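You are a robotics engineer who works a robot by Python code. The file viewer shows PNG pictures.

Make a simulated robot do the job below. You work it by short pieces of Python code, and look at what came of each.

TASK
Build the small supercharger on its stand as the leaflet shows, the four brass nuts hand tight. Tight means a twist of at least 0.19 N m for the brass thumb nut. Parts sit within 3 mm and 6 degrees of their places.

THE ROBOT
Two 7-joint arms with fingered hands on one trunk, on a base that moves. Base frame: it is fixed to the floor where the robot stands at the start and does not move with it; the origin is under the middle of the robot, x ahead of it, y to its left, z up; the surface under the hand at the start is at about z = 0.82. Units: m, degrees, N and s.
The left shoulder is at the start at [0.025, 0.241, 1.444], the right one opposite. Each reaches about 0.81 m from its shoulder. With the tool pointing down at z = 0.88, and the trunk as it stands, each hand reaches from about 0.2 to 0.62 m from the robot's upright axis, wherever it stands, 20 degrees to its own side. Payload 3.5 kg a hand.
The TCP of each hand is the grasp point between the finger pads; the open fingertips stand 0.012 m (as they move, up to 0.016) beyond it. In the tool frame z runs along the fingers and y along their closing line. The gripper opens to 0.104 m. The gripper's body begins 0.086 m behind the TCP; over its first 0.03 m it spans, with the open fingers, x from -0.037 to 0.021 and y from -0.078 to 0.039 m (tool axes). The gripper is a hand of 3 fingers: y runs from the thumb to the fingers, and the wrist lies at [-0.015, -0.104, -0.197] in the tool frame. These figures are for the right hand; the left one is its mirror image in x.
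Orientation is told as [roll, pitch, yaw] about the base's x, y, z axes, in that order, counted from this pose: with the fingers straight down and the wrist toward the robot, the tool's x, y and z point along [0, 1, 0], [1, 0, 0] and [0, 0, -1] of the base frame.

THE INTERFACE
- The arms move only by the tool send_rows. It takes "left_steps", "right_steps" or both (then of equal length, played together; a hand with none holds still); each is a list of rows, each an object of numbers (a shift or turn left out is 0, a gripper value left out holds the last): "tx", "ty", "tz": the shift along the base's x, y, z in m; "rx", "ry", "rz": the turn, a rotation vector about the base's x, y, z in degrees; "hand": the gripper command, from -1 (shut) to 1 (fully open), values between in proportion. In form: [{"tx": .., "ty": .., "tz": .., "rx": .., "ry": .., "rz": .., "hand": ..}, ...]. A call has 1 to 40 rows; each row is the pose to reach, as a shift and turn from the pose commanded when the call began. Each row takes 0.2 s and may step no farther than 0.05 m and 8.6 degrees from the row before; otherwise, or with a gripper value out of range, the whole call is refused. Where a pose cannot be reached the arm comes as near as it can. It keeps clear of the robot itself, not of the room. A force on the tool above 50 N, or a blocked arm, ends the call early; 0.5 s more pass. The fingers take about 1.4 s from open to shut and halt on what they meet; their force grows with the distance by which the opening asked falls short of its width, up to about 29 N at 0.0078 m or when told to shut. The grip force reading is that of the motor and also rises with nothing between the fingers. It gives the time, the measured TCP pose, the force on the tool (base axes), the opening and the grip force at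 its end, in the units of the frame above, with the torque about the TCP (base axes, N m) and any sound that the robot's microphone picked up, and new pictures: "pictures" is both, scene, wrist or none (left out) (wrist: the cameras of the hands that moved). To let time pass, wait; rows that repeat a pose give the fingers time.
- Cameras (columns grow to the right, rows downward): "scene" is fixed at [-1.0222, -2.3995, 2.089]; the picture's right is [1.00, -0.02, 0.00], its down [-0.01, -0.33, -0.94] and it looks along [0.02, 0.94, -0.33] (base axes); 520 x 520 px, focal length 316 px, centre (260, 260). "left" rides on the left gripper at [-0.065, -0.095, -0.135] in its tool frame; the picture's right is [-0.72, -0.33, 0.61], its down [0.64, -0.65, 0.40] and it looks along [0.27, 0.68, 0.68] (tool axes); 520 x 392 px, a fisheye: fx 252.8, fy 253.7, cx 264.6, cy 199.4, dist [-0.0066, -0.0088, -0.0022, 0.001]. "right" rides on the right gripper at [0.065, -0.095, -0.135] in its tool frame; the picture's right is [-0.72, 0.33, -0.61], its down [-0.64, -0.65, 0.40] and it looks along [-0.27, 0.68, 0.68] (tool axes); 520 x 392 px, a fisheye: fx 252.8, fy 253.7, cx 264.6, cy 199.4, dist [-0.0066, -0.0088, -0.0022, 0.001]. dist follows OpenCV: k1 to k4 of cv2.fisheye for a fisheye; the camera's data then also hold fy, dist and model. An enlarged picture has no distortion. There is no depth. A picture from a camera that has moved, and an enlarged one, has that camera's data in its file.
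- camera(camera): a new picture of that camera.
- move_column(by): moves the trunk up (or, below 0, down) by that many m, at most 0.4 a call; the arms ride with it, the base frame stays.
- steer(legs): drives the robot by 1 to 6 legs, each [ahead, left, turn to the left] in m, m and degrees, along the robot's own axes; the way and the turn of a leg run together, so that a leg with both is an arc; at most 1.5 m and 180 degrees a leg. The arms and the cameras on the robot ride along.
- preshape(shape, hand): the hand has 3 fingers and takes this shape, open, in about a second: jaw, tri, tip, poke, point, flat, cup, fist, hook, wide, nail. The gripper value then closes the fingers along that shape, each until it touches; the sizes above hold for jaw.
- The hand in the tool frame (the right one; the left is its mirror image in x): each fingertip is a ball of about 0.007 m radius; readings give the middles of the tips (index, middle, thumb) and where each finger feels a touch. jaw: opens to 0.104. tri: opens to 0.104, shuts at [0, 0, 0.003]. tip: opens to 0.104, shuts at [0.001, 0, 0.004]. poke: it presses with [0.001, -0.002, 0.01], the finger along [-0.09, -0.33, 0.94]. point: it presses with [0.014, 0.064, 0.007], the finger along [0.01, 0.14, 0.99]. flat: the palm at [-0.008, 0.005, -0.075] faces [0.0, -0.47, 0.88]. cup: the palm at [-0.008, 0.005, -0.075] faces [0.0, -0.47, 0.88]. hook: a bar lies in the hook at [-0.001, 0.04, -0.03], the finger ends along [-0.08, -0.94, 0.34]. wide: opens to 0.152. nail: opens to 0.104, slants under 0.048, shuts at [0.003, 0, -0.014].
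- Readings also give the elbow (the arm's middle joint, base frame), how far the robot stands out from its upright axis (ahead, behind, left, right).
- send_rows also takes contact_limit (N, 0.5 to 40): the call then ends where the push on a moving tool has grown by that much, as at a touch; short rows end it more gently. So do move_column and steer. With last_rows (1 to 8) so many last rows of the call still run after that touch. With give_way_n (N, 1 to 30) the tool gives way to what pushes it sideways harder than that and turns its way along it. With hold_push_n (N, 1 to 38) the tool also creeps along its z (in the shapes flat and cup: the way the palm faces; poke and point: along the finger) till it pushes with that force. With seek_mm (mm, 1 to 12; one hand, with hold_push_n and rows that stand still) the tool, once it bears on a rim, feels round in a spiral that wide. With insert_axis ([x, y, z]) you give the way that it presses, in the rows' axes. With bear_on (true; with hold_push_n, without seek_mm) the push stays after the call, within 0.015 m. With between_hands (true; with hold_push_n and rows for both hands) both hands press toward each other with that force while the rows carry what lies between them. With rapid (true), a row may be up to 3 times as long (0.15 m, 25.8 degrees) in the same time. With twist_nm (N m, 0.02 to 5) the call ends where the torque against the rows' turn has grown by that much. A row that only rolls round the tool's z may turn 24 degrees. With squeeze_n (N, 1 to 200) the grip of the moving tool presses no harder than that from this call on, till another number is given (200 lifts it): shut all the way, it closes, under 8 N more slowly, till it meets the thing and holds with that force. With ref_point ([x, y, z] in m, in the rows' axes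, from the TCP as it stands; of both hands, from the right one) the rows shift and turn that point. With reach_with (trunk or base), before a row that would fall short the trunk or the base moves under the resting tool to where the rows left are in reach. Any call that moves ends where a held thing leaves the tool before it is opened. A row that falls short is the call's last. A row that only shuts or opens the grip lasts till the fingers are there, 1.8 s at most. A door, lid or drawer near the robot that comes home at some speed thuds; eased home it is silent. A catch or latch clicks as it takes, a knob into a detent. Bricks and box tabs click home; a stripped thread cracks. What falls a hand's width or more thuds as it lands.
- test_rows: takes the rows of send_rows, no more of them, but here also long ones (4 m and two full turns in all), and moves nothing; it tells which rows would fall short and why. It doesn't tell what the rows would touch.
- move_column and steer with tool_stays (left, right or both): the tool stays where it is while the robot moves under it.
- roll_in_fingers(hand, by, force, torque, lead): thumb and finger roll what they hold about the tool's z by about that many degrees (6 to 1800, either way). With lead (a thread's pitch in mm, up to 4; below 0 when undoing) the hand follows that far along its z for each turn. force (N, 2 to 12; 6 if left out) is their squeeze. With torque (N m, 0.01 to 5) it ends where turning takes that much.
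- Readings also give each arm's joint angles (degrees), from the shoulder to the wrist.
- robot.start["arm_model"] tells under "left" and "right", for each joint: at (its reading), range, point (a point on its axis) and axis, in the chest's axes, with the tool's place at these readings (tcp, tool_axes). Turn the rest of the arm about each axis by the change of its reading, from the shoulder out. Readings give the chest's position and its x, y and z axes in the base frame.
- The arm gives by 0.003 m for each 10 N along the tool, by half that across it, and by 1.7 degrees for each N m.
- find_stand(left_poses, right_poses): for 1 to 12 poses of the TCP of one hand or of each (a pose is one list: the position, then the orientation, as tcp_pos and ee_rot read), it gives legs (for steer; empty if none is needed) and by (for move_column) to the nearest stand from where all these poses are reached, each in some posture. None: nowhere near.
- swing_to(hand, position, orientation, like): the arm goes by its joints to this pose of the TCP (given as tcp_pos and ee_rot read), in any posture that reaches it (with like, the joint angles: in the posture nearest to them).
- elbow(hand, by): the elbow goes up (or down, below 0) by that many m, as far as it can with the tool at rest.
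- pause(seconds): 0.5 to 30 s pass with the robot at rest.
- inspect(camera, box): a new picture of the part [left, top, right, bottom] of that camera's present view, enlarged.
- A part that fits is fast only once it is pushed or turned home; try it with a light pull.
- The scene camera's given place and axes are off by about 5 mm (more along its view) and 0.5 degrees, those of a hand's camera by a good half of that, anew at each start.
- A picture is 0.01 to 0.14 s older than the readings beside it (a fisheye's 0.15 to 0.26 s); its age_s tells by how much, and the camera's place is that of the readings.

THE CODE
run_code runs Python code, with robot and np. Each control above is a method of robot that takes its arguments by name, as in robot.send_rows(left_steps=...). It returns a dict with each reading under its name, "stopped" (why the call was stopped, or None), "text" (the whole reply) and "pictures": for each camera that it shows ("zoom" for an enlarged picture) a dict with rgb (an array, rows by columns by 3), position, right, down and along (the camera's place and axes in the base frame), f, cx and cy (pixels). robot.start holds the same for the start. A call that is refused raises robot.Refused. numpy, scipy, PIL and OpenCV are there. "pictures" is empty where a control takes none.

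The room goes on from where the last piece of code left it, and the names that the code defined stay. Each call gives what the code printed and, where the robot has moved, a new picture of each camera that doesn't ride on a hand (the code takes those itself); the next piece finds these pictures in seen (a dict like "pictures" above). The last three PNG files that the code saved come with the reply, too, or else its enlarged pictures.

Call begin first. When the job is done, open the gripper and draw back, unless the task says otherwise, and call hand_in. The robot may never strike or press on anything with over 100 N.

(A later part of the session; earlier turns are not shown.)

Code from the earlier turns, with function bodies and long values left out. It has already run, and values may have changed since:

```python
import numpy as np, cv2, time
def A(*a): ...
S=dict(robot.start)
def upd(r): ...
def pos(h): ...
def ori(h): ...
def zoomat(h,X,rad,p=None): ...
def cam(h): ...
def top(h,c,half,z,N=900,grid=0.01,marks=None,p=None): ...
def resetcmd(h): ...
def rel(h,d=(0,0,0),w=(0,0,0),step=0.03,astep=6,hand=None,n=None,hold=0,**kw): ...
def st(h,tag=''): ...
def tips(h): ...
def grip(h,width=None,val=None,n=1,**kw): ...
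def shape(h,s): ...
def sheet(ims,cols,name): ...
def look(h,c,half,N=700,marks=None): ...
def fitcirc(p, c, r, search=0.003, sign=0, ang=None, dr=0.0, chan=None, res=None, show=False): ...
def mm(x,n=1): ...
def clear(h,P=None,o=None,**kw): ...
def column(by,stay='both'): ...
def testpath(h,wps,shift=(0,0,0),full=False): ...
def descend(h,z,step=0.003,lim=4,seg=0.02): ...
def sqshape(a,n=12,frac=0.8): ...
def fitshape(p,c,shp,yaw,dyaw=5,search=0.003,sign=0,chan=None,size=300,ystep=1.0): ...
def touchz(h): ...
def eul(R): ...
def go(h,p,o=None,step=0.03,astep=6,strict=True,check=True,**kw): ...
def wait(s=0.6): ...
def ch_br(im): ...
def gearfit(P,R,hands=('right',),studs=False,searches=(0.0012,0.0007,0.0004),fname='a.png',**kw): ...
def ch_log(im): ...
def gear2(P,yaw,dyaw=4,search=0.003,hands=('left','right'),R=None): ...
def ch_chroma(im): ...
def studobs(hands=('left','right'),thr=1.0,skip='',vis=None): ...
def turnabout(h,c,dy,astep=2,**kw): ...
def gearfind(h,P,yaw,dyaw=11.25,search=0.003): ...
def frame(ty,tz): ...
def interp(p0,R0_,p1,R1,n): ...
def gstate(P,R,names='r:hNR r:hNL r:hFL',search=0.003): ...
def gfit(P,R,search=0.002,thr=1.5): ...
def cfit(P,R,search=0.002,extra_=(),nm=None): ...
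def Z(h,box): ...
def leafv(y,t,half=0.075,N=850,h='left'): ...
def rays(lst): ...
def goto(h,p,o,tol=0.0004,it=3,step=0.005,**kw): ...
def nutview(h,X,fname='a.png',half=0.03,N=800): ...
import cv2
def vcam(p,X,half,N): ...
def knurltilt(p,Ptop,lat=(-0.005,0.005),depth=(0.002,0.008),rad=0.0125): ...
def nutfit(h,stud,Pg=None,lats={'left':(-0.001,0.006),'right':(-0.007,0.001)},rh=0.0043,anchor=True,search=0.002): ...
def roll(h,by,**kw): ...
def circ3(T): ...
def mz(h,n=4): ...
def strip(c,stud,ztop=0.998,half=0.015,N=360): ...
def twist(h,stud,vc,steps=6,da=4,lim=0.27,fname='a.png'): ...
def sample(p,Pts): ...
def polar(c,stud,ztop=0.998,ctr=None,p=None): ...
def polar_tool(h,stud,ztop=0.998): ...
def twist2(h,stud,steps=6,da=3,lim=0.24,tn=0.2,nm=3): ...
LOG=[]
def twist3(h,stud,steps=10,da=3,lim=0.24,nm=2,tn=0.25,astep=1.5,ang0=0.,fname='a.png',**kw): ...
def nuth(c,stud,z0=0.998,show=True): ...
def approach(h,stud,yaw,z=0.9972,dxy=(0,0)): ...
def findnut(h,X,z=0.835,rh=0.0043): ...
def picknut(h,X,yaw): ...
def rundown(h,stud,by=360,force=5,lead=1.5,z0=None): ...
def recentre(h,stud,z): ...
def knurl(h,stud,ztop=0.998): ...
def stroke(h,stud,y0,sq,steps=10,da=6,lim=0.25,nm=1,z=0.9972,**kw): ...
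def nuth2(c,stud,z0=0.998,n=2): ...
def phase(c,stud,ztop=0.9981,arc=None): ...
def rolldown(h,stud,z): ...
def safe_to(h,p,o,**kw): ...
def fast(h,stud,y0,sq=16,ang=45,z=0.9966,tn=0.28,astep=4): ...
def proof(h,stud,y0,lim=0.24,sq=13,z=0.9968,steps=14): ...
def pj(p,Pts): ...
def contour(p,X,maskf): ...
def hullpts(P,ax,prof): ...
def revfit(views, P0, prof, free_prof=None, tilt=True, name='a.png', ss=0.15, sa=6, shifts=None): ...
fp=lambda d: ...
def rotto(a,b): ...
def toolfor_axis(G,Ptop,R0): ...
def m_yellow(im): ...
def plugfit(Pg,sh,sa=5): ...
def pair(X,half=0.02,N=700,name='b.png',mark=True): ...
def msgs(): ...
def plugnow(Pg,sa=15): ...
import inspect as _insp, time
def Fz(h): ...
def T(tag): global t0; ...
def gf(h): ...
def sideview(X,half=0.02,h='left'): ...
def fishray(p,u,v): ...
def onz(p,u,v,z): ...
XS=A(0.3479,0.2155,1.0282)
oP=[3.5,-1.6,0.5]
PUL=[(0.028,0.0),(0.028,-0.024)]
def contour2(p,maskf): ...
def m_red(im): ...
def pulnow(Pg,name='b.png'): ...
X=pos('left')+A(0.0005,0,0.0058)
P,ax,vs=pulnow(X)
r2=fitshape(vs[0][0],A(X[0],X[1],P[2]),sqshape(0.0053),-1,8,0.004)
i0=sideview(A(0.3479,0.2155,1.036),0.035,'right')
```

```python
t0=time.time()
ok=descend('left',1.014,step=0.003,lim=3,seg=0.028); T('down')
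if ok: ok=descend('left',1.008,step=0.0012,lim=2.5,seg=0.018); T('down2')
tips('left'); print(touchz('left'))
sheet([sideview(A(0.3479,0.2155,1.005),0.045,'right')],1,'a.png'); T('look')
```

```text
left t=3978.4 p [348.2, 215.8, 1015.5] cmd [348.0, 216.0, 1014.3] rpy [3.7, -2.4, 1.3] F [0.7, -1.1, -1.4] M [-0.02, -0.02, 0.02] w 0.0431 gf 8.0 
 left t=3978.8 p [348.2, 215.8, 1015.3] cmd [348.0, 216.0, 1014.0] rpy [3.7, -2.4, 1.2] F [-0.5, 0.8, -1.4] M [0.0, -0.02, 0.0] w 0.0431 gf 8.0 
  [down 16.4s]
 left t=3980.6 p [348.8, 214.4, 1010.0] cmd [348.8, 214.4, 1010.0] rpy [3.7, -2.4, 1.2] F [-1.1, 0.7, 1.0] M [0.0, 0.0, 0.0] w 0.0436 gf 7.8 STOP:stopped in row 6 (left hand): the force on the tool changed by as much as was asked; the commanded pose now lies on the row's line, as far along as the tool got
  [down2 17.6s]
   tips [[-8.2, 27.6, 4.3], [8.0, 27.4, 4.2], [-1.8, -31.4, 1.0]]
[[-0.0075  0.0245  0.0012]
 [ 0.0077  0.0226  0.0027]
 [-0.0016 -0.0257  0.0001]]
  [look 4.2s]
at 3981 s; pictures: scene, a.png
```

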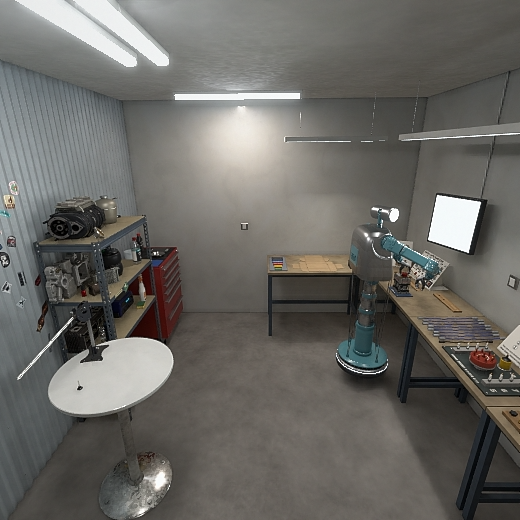

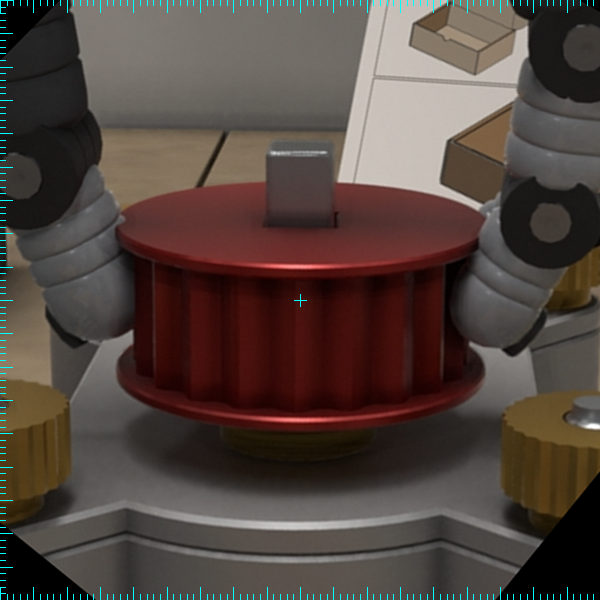

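```python
t0=time.time()
grip('left',0.068,n=1); st('left'); tips('left'); T('open')
rel('left',[0,0,0.07],step=0.012); st('left'); T('lift')
go('left',(0.40,0.30,1.09),[0,0,0]); wait(0.5)
i0=sideview(A(0.3479,0.2155,1.005),0.045,'right'); i1=look('left',A(0.348,0.225,1.01),0.05,600)[1]
sheet([i0,i1],2,'a.png'); T('look')
grip('left',0.040,n=1,squeeze_n=6)
go('left',(0.47,0.50,1.08),[0,-15,0]); go('left',(0.50,0.60,1.0),[0,-20,0]); wait(0.5); st('left')
p=cam('left'); Xl=A(0.66,0.50,0.865)
z=zoomat('left',Xl,0.06,p); im=vcam(z,Xl,0.055,700)[0]
im2=look('left',A(0.47,0.505,0.83),0.03,700)[1]
sheet([im,im2],2,'b.png'); T('leaf')
```

```text
left t=3982.0 p [348.7, 217.2, 1010.7] cmd [348.8, 214.4, 1010.0] rpy [3.7, -2.3, 1.3] F [-0.7, -0.4, 0.9] M [0.01, 0.02, -0.05] w 0.0664 gf 0.0 
   tips [[-9.5, 41.4, 3.8], [7.6, 41.0, 4.1], [0.7, -42.5, 3.2]]
  [open 16.5s]
 left t=3983.5 p [348.4, 216.7, 1079.9] cmd [348.6, 215.6, 1080.0] rpy [3.7, -2.3, 1.3] F [0.2, 0.8, -0.6] M [-0.02, -0.02, -0.02] w 0.0669 gf 0.1 
  [lift 1.4s]
  [look 10.3s]
 left t=3990.8 p [499.3, 600.0, 1000.6] cmd [499.8, 600.0, 1000.0] rpy [-0.1, -19.8, -0.3] F [-0.2, 0.9, 0.8] M [0.02, 0.01, -0.03] w 0.0406 gf 0.2 
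  [leaf 13.7s]
at 3991 s; pictures: scene, a.png, b.png
```

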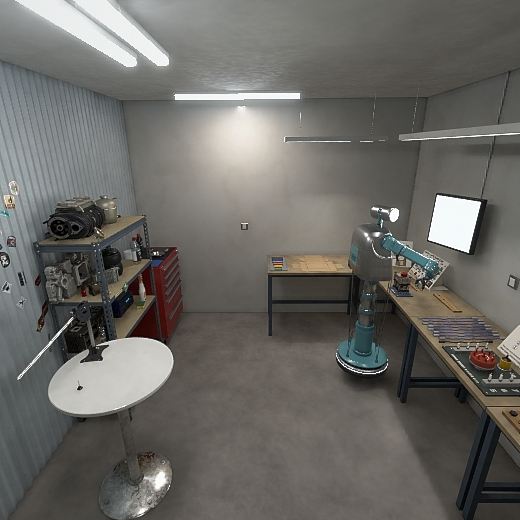

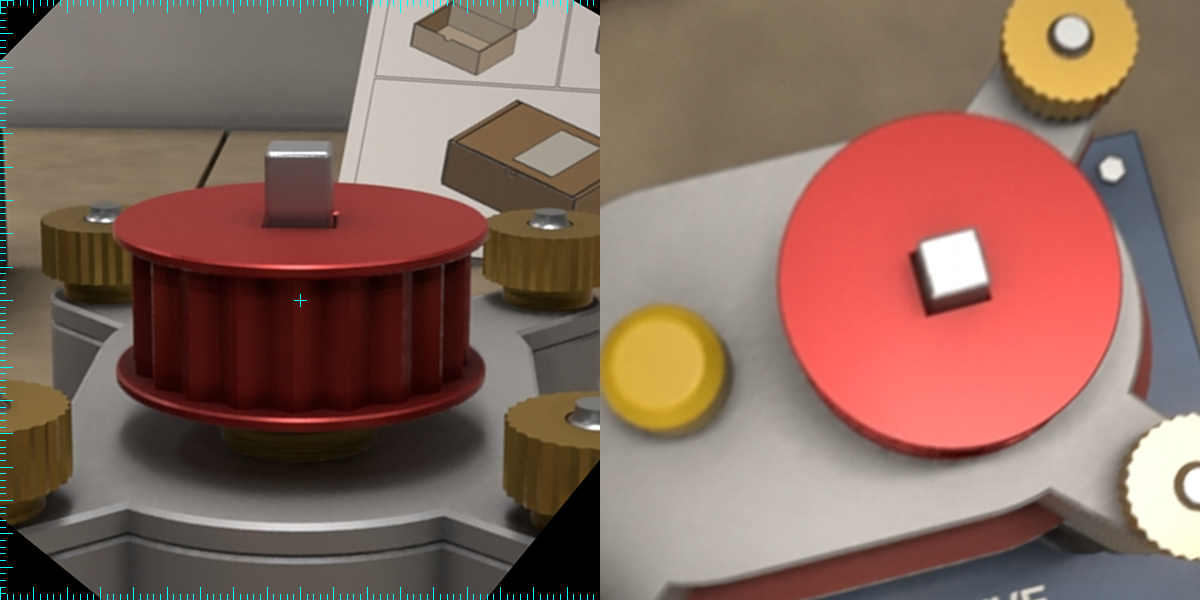

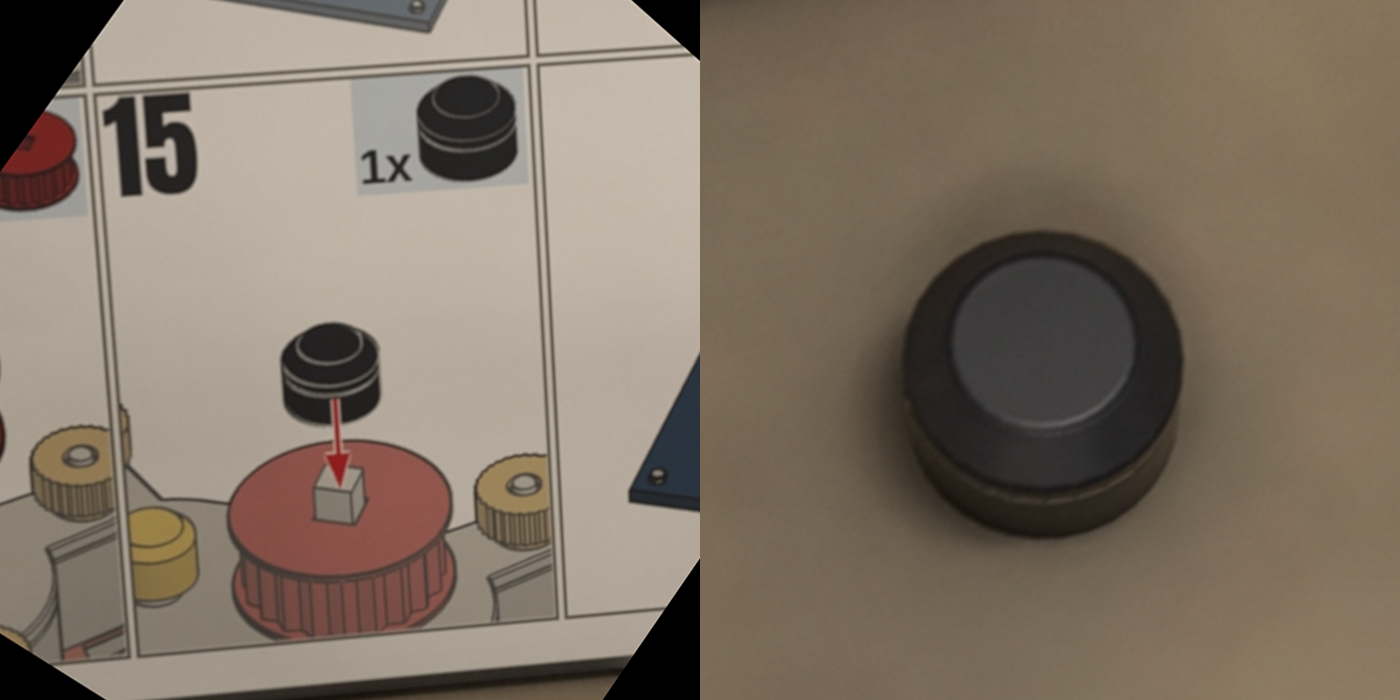

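```python
t0=time.time()
o=[0,0,-10]
tp=testpath('left',[((0.47,0.505,0.90),o),((0.47,0.505,0.832),o)]); print(tp)
go('left',(0.47,0.53,0.98),o)
if 'every row' not in tp:
    column(-0.06); print(testpath('left',[((0.47,0.505,0.90),o),((0.47,0.505,0.832),o)]))
grip('left',0.036,n=1,squeeze_n=6)
go('left',(0.465,0.52,0.93),o); wait(0.5)
X=A(0.470,0.505,0.83)
pa=zoomat('left',X,0.03)
go('left',(0.470,0.512,0.875),o,step=0.015); wait(0.6); st('left'); print(clear('left'))
pb=zoomat('left',X,0.03); T('move')
def m_dark(im):
    f=cv2.GaussianBlur(im.astype(np.float32),(0,0),1.0); return 62-f[...,0]
ims=[]
for p_ in (pa,pb):
    ims.append(top('left',A(0.47,0.505,0.838),0.025,0.838,600,p=p_)[1]); print(mm(np.array(p_['position'])))
sheet(ims,2,'a.png')
```

```text
every row is in reach
 left t=3996.1 p [468.8, 511.9, 875.4] cmd [469.8, 512.0, 875.0] rpy [-0.1, 0.1, -10.2] F [0.4, 0.0, -0.5] M [0.0, 0.0, -0.01] w 0.0368 gf 0.0 
[(148, 'cam', 'NL'), (152, 'cam', 'FL'), (159, 'brk', 'FL')]
  [move 13.3s]
[364.4, 472.1, 1064.1]
[367.7, 465.8, 1009.2]
at 3996 s; pictures: scene, a.png
```

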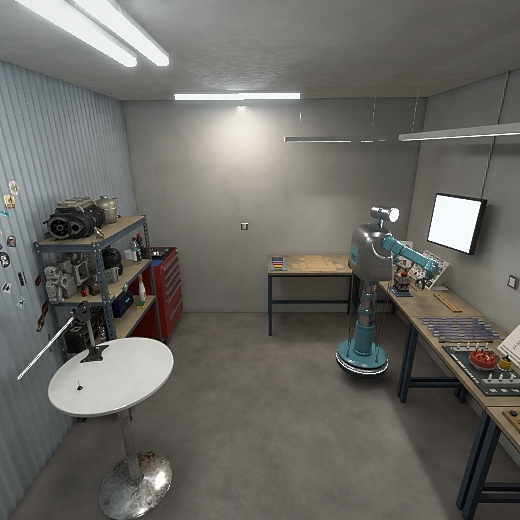

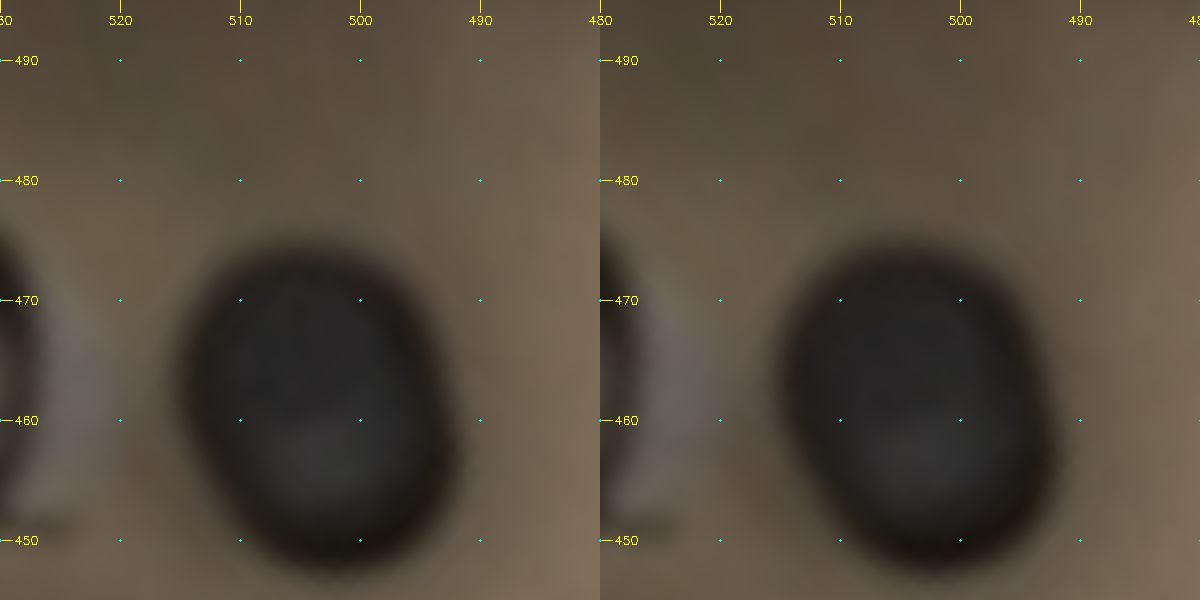

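```python
def plane(p,c,half,N=600):
    g=(np.arange(N)+0.5-N/2)*2*half/N
    Pts=np.array(c)+g[:,None,None]*A(-1,0,0)+g[None,:,None]*A(0,-1,0)
    im=sample(p,Pts).copy(); s=N/2/half/1000
    for k in range(-int(half*1000),int(half*1000)+1,5):
        for j in range(-int(half*1000),int(half*1000)+1,5): cv2.circle(im,(int(round(N/2+k*s)),int(round(N/2+j*s))),1 if (k or j) else 3,(0,255,255),-1)
    return im
ims=[]; out=[]
for p_ in (pa,pb):
    ims.append((255*(plane(p_,A(0.465,0.505,0.838),0.025)/255.)**0.7).astype(np.uint8))
    r1=fitcirc(p_,A(0.466,0.505,0.838),0.0076,search=0.005); print(mm(r1[0]),r1[2]); out.append((np.array(p_['position']),r1[0]))
print(rays(out))
sheet(ims,2,'a.png')
```

```text
[466.4, 505.7, 838.0] 1.8001882963517017
[466.2, 505.4, 838.0] 1.5023092913360108
(array([0.46741841, 0.50594772, 0.83576952]), [0.1, 0.1])
at 3996 s; pictures: a.png
```

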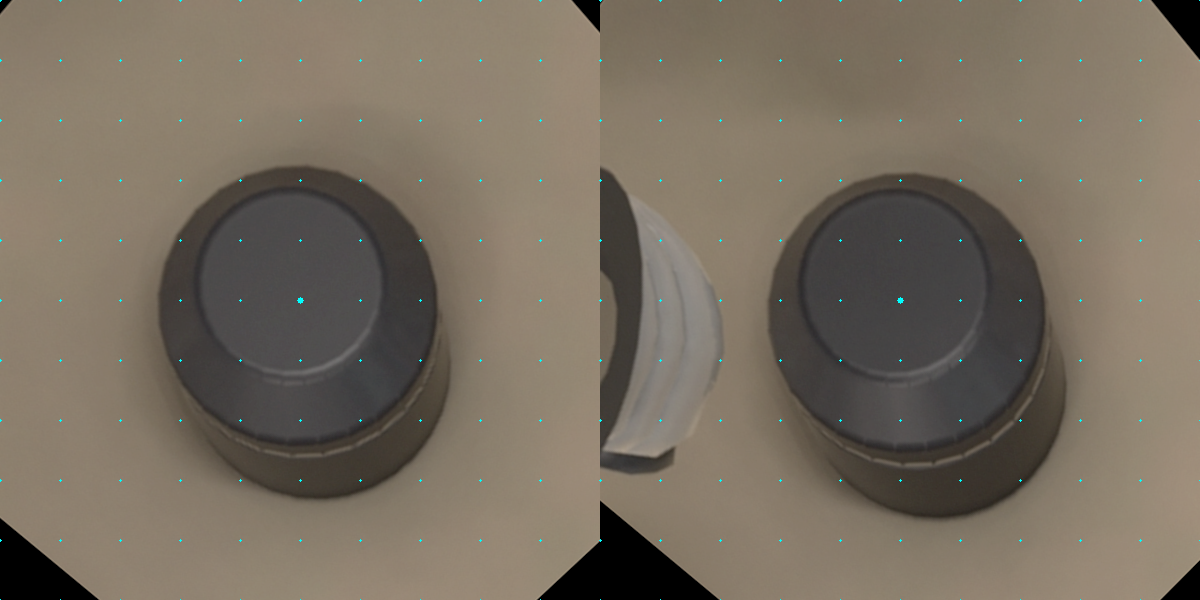

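```python
t0=time.time()
o=[0,0,-10]
go('left',(0.4680,0.5056,0.848),o,step=0.008); wait(0.4); st('left')
e=A(0.4680,0.5055,0)-pos('left'); e[2]=0.8330-pos('left')[2]; e[:2]*=0.6
rel('left',e,step=0.003,contact_limit=2); st('left'); T('down')
grip('left',0.013,n=4,squeeze_n=7); st('left'); tips('left'); print(touchz('left')); T('grip')
rel('left',[0,0,0.024],step=0.006); wait(1.5); st('left'); tips('left'); print(touchz('left')); T('lift')
i0=look('left',pos('left')-A(0,0,0.003),0.025,600)[1]
if gf('left')>5.5 and S['left_width']>0.015:
    go('left',(0.46,0.50,1.0),o,step=0.02); go('left',(0.44,0.40,1.09),[0,0,0],step=0.02); st('left')
    tp=testpath('left',[((0.40,0.25,1.085),[-50,0,0])]); print(tp)
    if 'every row' in tp:
        go('left',(0.40,0.25,1.085),[-50,0,0],step=0.02,astep=5); wait(0.6); st('left')
        Xb=pos('left')+ori('left')@A(0,0,0.013) if np.shape(ori('left'))==(3,3) else pos('left')
        pc=zoomat('right',Xb,0.022); i1=vcam(pc,Xb,0.02,600)[0]
        sheet([i0,(255*(i1/255.)**0.6).astype(np.uint8)],2,'a.png')
    else: sheet([i0],1,'a.png')
else: sheet([i0],1,'a.png')
```

```text
left t=3997.7 p [469.0, 505.5, 847.2] cmd [468.2, 505.6, 847.8] rpy [-0.1, 0.1, -10.2] F [-0.4, 0.2, 0.0] M [-0.02, 0.0, 0.01] w 0.0368 gf 0.1 
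 left t=3999.1 p [467.5, 504.7, 834.1] cmd [467.5, 505.4, 833.7] rpy [-0.1, 0.1, -10.2] F [0.8, -0.3, -0.1] M [0.0, 0.04, -0.04] w 0.0368 gf 0.0 
  [down 3.7s]
 left t=4000.8 p [467.7, 504.9, 834.4] cmd [467.5, 505.4, 833.7] rpy [-0.1, 0.1, -10.2] F [0.6, -0.6, -0.4] M [-0.02, 0.0, -0.03] w 0.0199 gf 7.4 
   tips [[-8.5, 15.3, 3.8], [8.6, 14.6, 2.5], [0.4, -18.1, 3.5]]
[[-0.0063  0.0097  0.0037]
 [ 0.006   0.0101  0.0032]
 [-0.0005 -0.0118  0.0021]]
  [grip 2.2s]
 left t=4003.5 p [466.6, 506.8, 858.3] cmd [467.4, 505.6, 857.8] rpy [-0.1, 0.1, -10.2] F [0.4, 0.2, -0.6] M [-0.03, 0.05, 0.0] w 0.0195 gf 6.6 
   tips [[-8.5, 15.3, 3.8], [8.6, 14.6, 2.5], [0.4, -18.1, 3.5]]
[[-0.0059  0.0103  0.0038]
 [ 0.0056  0.0094  0.0029]
 [-0.0002 -0.0119  0.0028]]
  [lift 3.7s]
 left t=4007.3 p [438.0, 401.7, 1091.0] cmd [439.7, 400.3, 1090.1] rpy [0.1, 0.0, 0.0] F [-0.5, -1.3, 0.5] M [0.0, 0.0, 0.0] w 0.0176 gf 7.3 
every row is in reach
 left t=4010.5 p [400.8, 250.0, 1085.4] cmd [400.1, 249.9, 1085.1] rpy [-49.9, 0.0, 0.0] F [0.1, 0.0, 0.0] M [-0.01, 0.0, -0.04] w 0.0181 gf 6.7 
at 4011 s; pictures: scene, a.png
```

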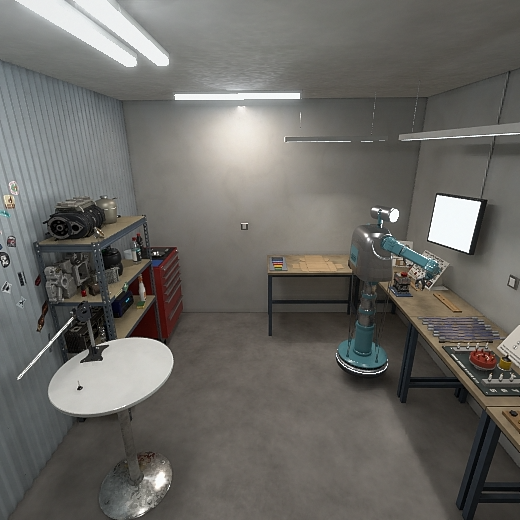

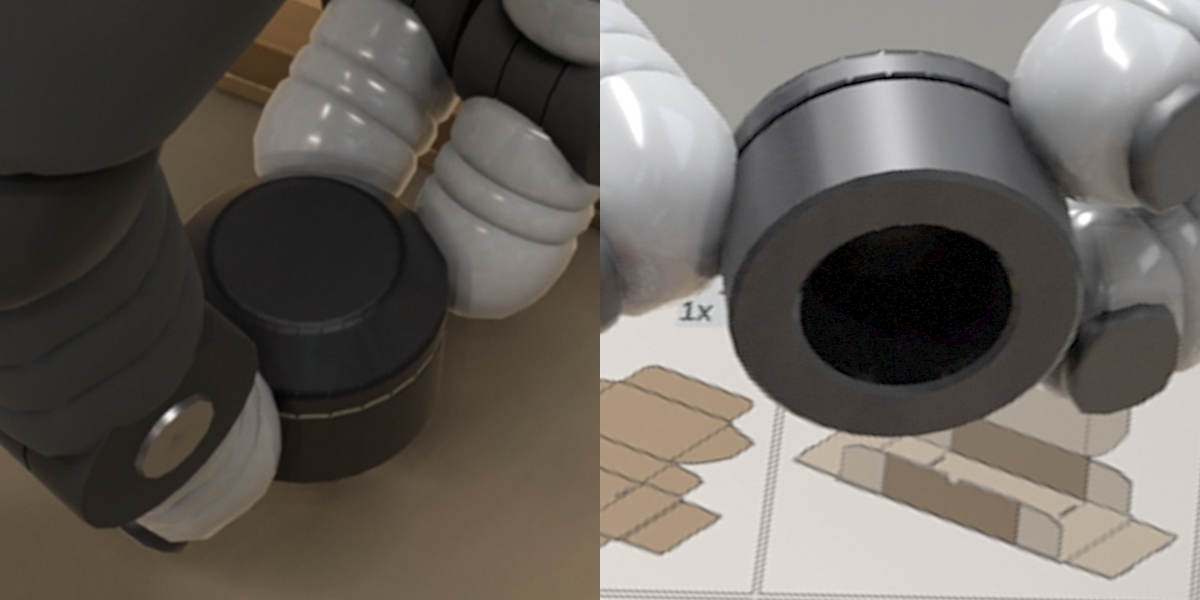

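```python
t0=time.time()
o=[0,0,0]
go('left',(0.385,0.245,1.075),o,step=0.02,astep=5); wait(0.6); st('left')
pl=zoomat('left',XS,0.014); rs=fitshape(pl,XS,sqshape(0.0047),-1.5,10,0.003); print('shaft L',mm(rs[0]),rs[1:3])
go('left',(0.349,0.216,1.058),o,step=0.012); go('left',(0.349,0.216,1.047),o,step=0.004); wait(0.6); st('left'); tips('left'); T('move')
X=pos('left')+A(-0.001,0,0.003)
pl=zoomat('left',X-A(0,0,0.012),0.028); r1=fitcirc(pl,X,0.0076,search=0.004); print('cap top',mm(r1[0]),r1[2],'cam',mm(np.array(pl['position'])))
g=lambda im:(255*(im/255.)**0.7).astype(np.uint8)
sheet([g(sideview(A(0.3479,0.2155,1.036),0.02,'right')),g(plane(pl,A(0.348,0.216,X[2]),0.03)),g(plane(pl,A(0.348,0.216,1.017),0.035))],3,'a.png'); T('look')
```

```text
left t=4013.5 p [385.8, 244.3, 1074.9] cmd [385.2, 244.8, 1075.0] rpy [0.0, -0.2, 0.1] F [0.4, -0.4, -0.6] M [-0.02, -0.01, -0.01] w 0.0181 gf 7.0 
shaft L [347.2, 216.0, 1028.2] (np.float64(-1.9000000000000004), np.float64(2.4477341271408286))
 left t=4016.5 p [349.6, 216.4, 1047.2] cmd [349.1, 216.1, 1047.0] rpy [-0.1, -0.2, 0.1] F [1.0, 0.5, -0.2] M [0.0, -0.01, -0.01] w 0.0179 gf 6.8 
   tips [[-8.6, 13.4, 4.2], [8.8, 14.5, 4.2], [-0.4, -16.5, 3.4]]
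  [move 12.5s]
cap top [350.4, 217.1, 1050.2] 1.4975672839056686 cam [257.8, 152.3, 1180.9]
  [look 8.7s]
at 4016 s; pictures: scene, a.png
```

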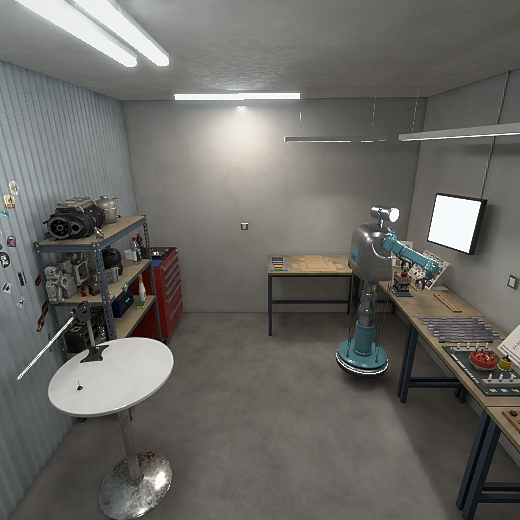

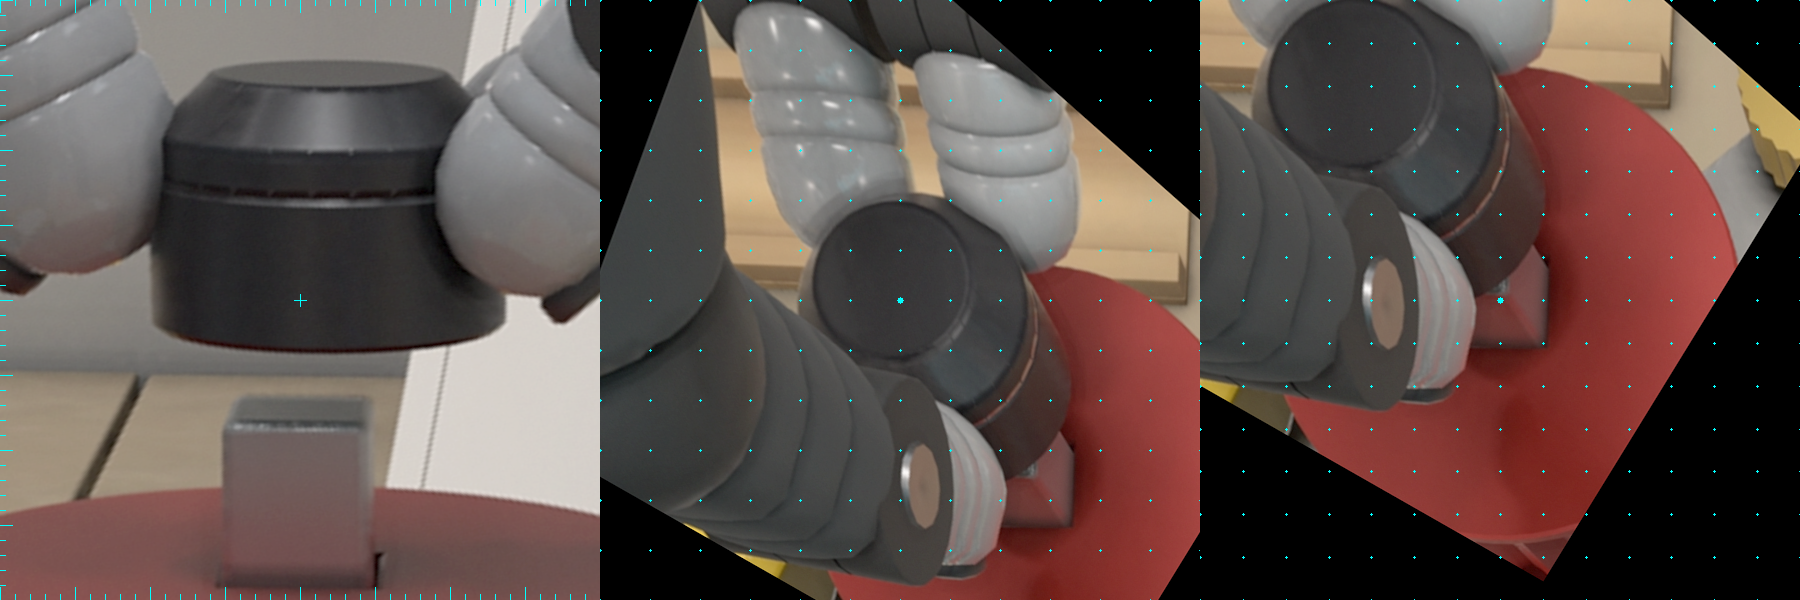

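```python
t0=time.time()
rel('left',[-0.0017,-0.0003,-0.004],n=3); wait(0.5); st('left')
i0=g(sideview(A(0.3479,0.2155,1.030),0.02,'right'))
X=pos('left')+A(-0.001,0,0.004)
pl=zoomat('left',X-A(0,0,0.012),0.028); r1=fitcirc(pl,X,0.0076,search=0.004); print('cap top',mm(r1[0]),r1[2])
rel('left',[0,0,-0.007],step=0.0012,contact_limit=2); st('left'); T('down')
sheet([i0,g(sideview(A(0.3479,0.2155,1.030),0.02,'right'))],2,'a.png'); T('look')
```

```text
left t=4018.0 p [347.6, 215.9, 1042.9] cmd [347.4, 215.8, 1043.0] rpy [-0.1, -0.2, 0.1] F [0.1, -0.5, 1.0] M [0.0, -0.01, 0.02] w 0.0179 gf 6.7 
cap top [346.9, 216.2, 1046.9] 1.6108365772237587
 left t=4019.6 p [347.5, 214.8, 1036.1] cmd [347.4, 215.8, 1036.0] rpy [-0.1, -0.2, 0.1] F [0.4, -0.2, -0.3] M [-0.01, 0.0, 0.0] w 0.0187 gf 7.3 
  [down 14.5s]
  [look 4.2s]
at 4020 s; pictures: scene, a.png
```

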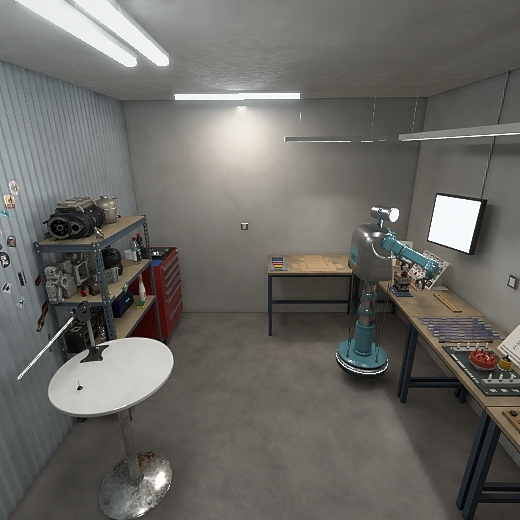

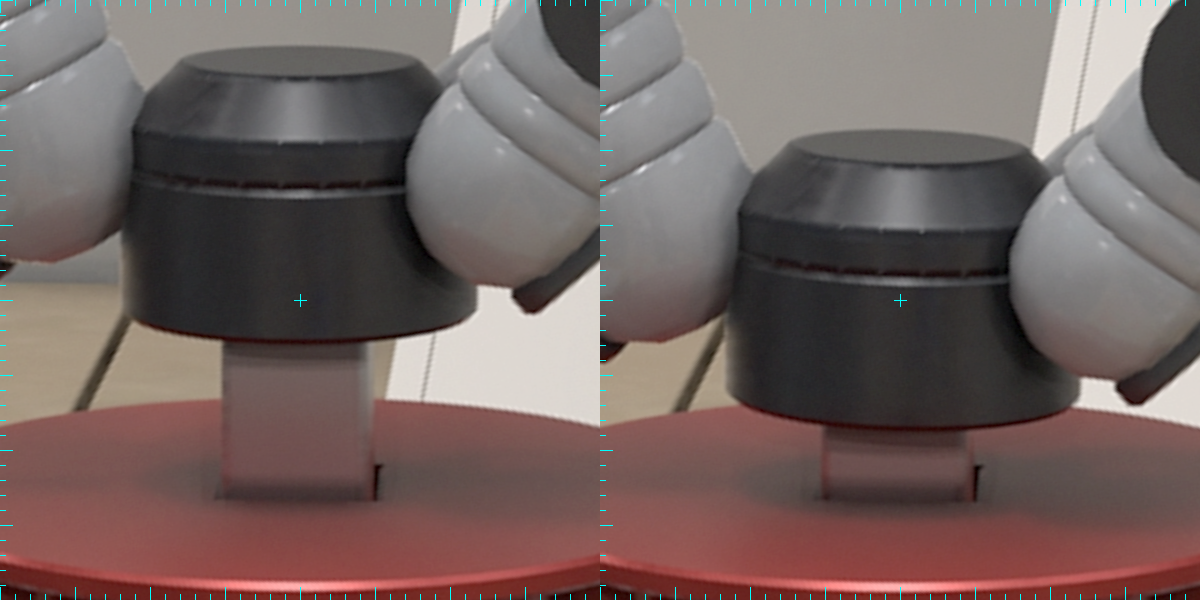

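```python
t0=time.time()
rel('left',[0,0,-0.0075],step=0.0012,contact_limit=6); st('left'); tips('left'); print(msgs()); T('down')
sheet([g(sideview(A(0.3479,0.2155,1.026),0.022,'right'))],1,'a.png'); T('look')
```

```text
left t=4021.2 p [347.7, 214.6, 1030.6] cmd [347.4, 215.8, 1028.5] rpy [-0.1, -0.3, 0.1] F [-1.0, -0.1, 4.0] M [-0.01, -0.01, 0.0] w 0.0187 gf 6.7 
   tips [[-8.6, 13.4, 4.2], [8.6, 14.7, 3.2], [0.6, -17.3, 2.4]]
[]
  [down 11.7s]
  [look 3.9s]
at 4021 s; pictures: scene, a.png
```

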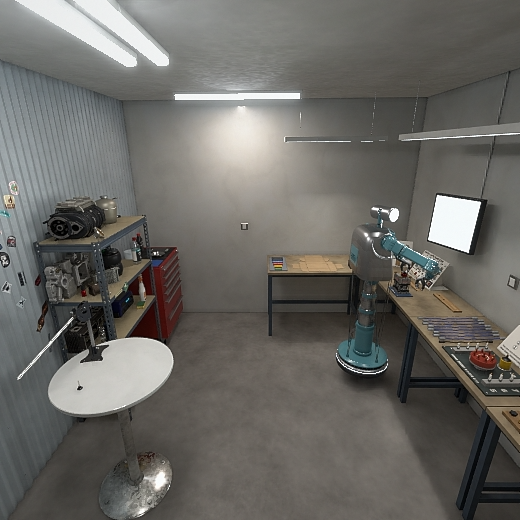

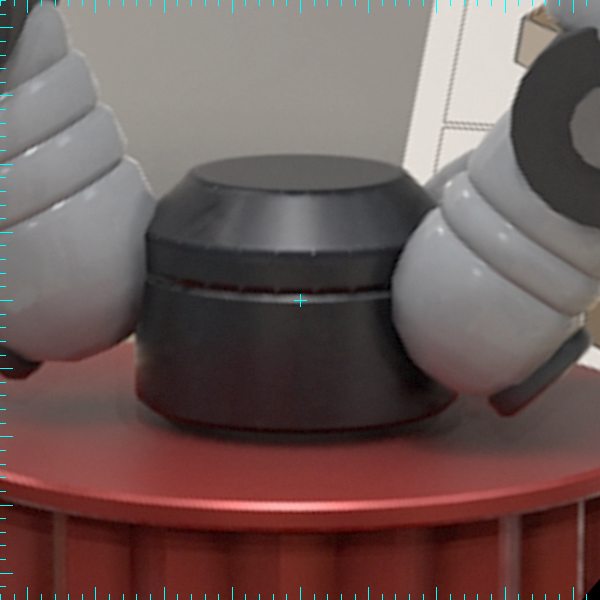

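```python
t0=time.time()
rel('left',[0,0,-0.003],n=3,squeeze_n=13,hand=-0.85); st('left'); tips('left'); print(touchz('left')); print(msgs()); T('down')
sheet([g(sideview(A(0.3479,0.2155,1.026),0.022,'right'))],1,'a.png'); T('look')
```

```text
left t=4022.1 p [347.6, 214.3, 1028.4] cmd [347.4, 215.8, 1025.5] rpy [-0.2, -0.4, 0.1] F [0.0, 2.2, 10.0] M [0.01, -0.02, 0.0] w 0.017 gf 12.6 
   tips [[-9.4, 13.7, 3.5], [9.6, 14.1, 3.4], [0.9, -15.7, 2.1]]
[[-0.006   0.0104  0.0035]
 [ 0.0059  0.0105  0.0024]
 [ 0.0005 -0.0105  0.0028]]
['heard: snap']
  [down 14.1s]
  [look 4.0s]
at 4022 s; pictures: scene, a.png
```

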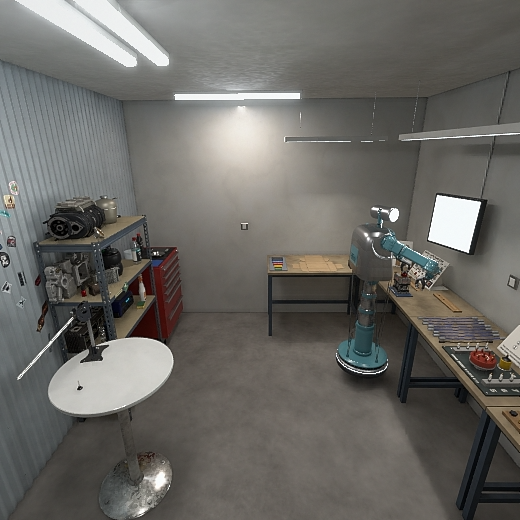

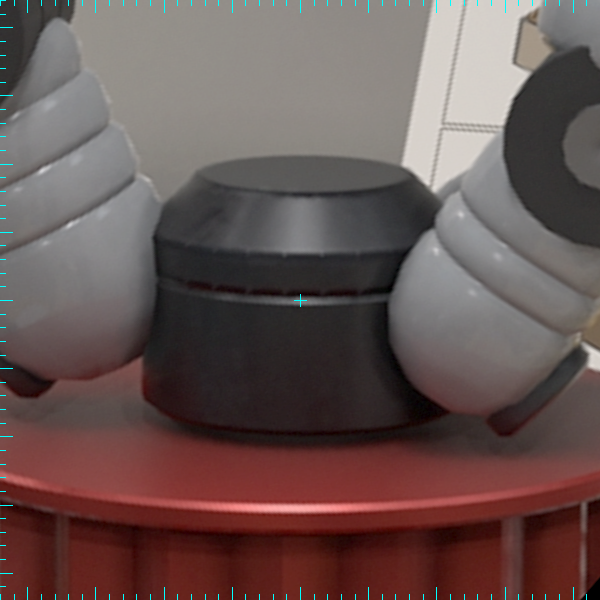

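```python
t0=time.time()
rel('left',[0,0,0.0045],n=3); st('left'); print(msgs())
if S['left_wrist_force'][2]>-2:
    rel('left',[0,0,0.0012],n=2); st('left'); print(msgs())
i0=g(sideview(A(0.3479,0.2155,1.026),0.022,'right')); T('pull')
grip('left',0.036,n=1); st('left'); print(msgs()); T('open')
rel('left',[0,0,0.06],step=0.012); st('left'); print(msgs()); wait(0.5)
sheet([i0,g(sideview(A(0.3479,0.2155,1.026),0.022,'right'))],2,'a.png'); T('look')
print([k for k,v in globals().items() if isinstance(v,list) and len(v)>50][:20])
```

```text
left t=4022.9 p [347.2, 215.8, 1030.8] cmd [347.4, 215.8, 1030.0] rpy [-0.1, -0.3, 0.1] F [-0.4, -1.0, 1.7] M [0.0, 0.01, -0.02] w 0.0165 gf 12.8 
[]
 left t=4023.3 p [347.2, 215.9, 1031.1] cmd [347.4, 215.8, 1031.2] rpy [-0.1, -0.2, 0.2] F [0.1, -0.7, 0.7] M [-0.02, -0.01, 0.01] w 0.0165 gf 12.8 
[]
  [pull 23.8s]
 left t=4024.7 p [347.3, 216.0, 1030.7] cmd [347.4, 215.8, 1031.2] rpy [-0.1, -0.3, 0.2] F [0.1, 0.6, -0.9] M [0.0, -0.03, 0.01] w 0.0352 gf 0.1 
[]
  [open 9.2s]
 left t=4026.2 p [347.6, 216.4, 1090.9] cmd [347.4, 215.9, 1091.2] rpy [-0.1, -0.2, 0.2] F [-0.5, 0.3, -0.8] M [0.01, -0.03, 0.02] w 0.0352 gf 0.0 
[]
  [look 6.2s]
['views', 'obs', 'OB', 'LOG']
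at 4027 s; pictures: scene, a.png
```

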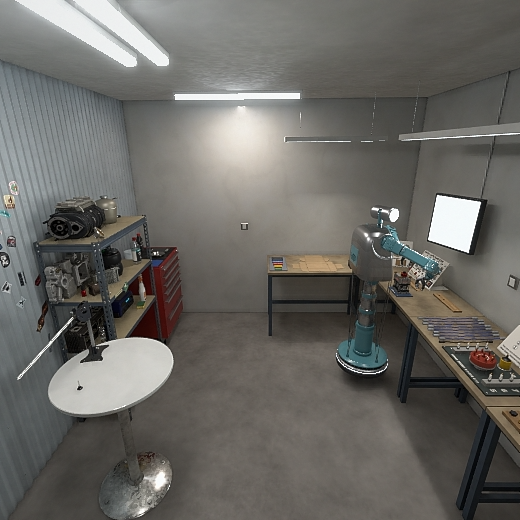

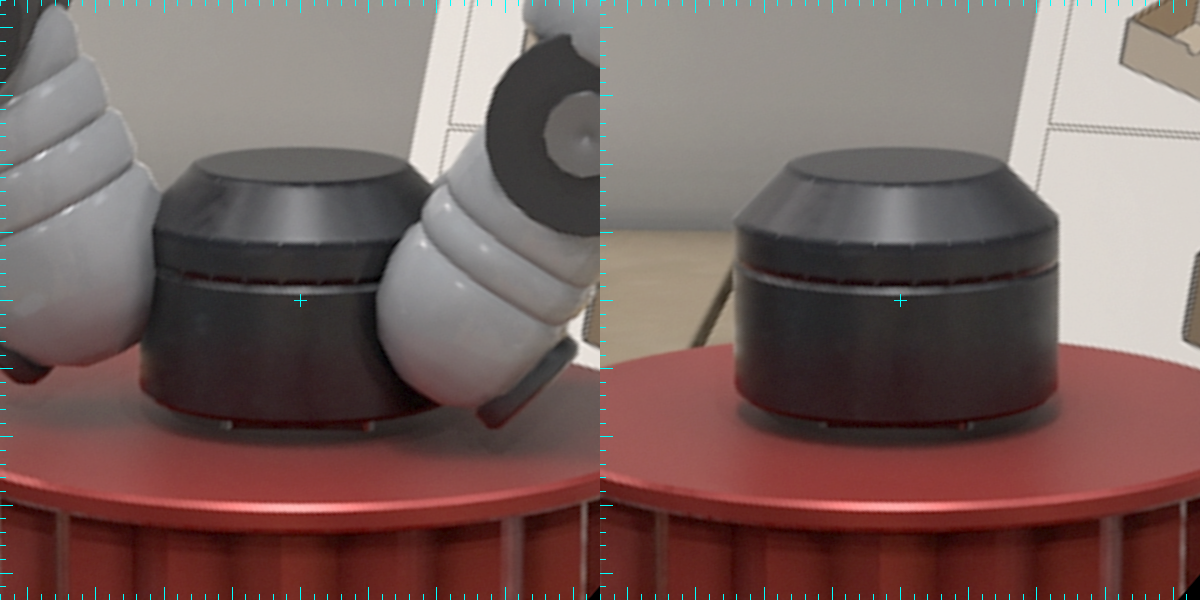

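```python
print(len(LOG), type(LOG[-1]), str(LOG[-1])[:300])
for i,l in enumerate(LOG):
    s_=str(l)
    if 'heard' in s_:
        j=s_.find('heard'); k=s_.find('time'); print(i, s_[k:k+20].replace('\n',' | '), s_[j:j+60].replace('\n',' | '))
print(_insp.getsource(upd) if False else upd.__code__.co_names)
```

```text
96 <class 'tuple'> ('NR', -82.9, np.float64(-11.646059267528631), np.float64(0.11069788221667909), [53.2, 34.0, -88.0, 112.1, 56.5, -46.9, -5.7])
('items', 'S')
at 4027 s; pictures: none, as the robot has not moved
```

```python
t0=time.time()
shape('left','tip'); grip('left',val=-1,n=3,squeeze_n=18); wait(0.5); tips('left')
go('left',(0.3478,0.2166,1.058),[0,0,0],step=0.012); go('left',(0.3478,0.2166,1.050),[0,0,0],step=0.004); wait(0.6); st('left'); tips('left')
i0=g(sideview(A(0.3479,0.2155,1.036),0.025,'right'))
i1=g(look('left',A(0.3479,0.2155,1.036),0.025,600)[1])
sheet([i0,i1],2,'a.png'); T('look')
```

```text
tips [[-2.0, 2.0, 4.5], [9.2, -2.9, -55.3], [2.1, -5.9, 2.3]]
 left t=4034.9 p [348.3, 217.3, 1050.1] cmd [347.8, 216.6, 1050.0] rpy [-0.1, -0.3, 0.2] F [0.1, -0.7, 1.1] M [-0.01, 0.0, 0.04] w 0.0 gf 18.2 
   tips [[-2.0, 2.0, 4.5], [9.1, -2.0, -59.1], [2.1, -5.9, 2.3]]
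  [look 17.4s]
at 4035 s; pictures: scene, a.png
```

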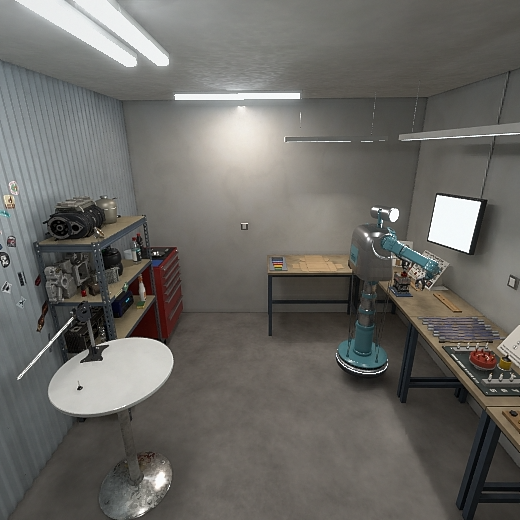

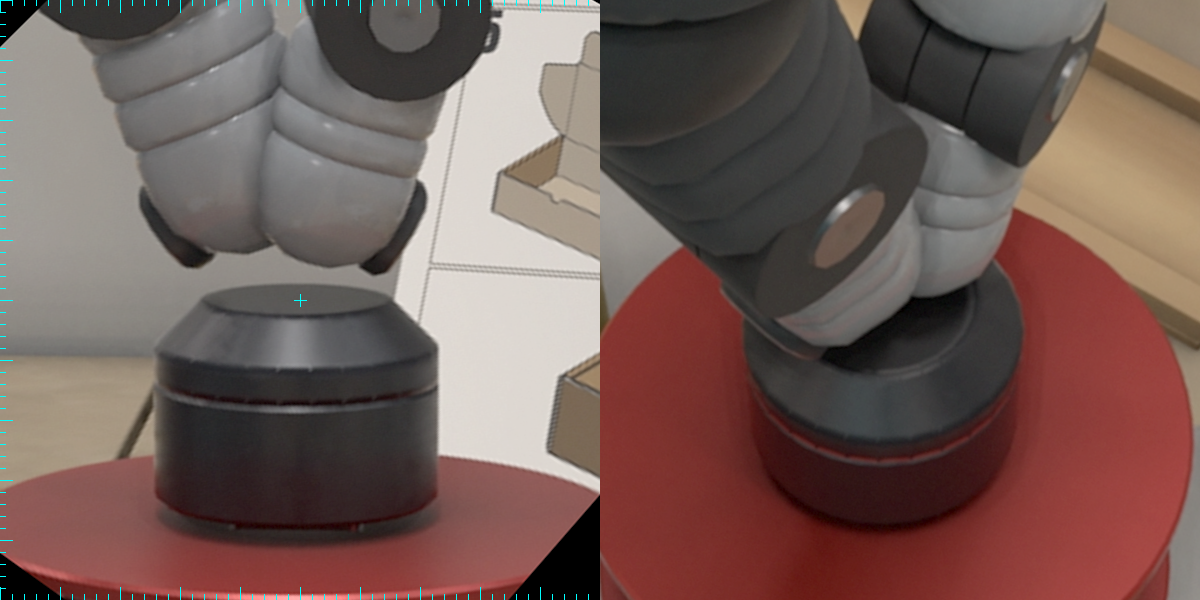

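```python
t0=time.time()
rel('left',[0.0008,-0.0009,0],n=1); st('left')
rel('left',[0,0,-0.011],step=0.0012,contact_limit=18); st('left'); print(msgs()); tips('left'); T('press')
i0=g(sideview(A(0.3479,0.2155,1.036),0.025,'right'))
resetcmd('left'); rel('left',[0,0,0.03],step=0.006); st('left'); print(msgs()); wait(0.5); T('up')
i1=g(sideview(A(0.3479,0.2155,1.036),0.025,'right'))
sheet([i0,i1],2,'a.png'); T('look')
```

```text
left t=4035.3 p [349.2, 214.9, 1049.4] cmd [348.6, 215.7, 1050.0] rpy [-0.1, -0.3, 0.2] F [-0.4, 0.0, 0.4] M [0.01, 0.02, -0.02] w 0.0 gf 17.9 
 left t=4037.8 p [350.9, 214.7, 1046.1] cmd [348.6, 215.7, 1039.0] rpy [-0.3, -0.2, 0.2] F [-0.1, 2.4, 15.1] M [-0.04, -0.01, 0.04] w 0.0 gf 5.4 
[]
   tips [[-1.8, 2.0, 2.8], [8.5, -4.3, -53.0], [1.3, -8.8, 3.0]]
  [press 19.0s]
   (cmd reset left, off by [-2.4  1.1 -8.1])
 left t=4039.3 p [348.5, 215.8, 1068.0] cmd [348.5, 215.8, 1068.0] rpy [-0.1, 0.2, 0.1] F [-0.3, 0.4, 0.2] M [0.01, -0.01, -0.01] w 0.0 gf 14.3 
[]
  [up 16.7s]
  [look 4.1s]
at 4040 s; pictures: scene, a.png
```

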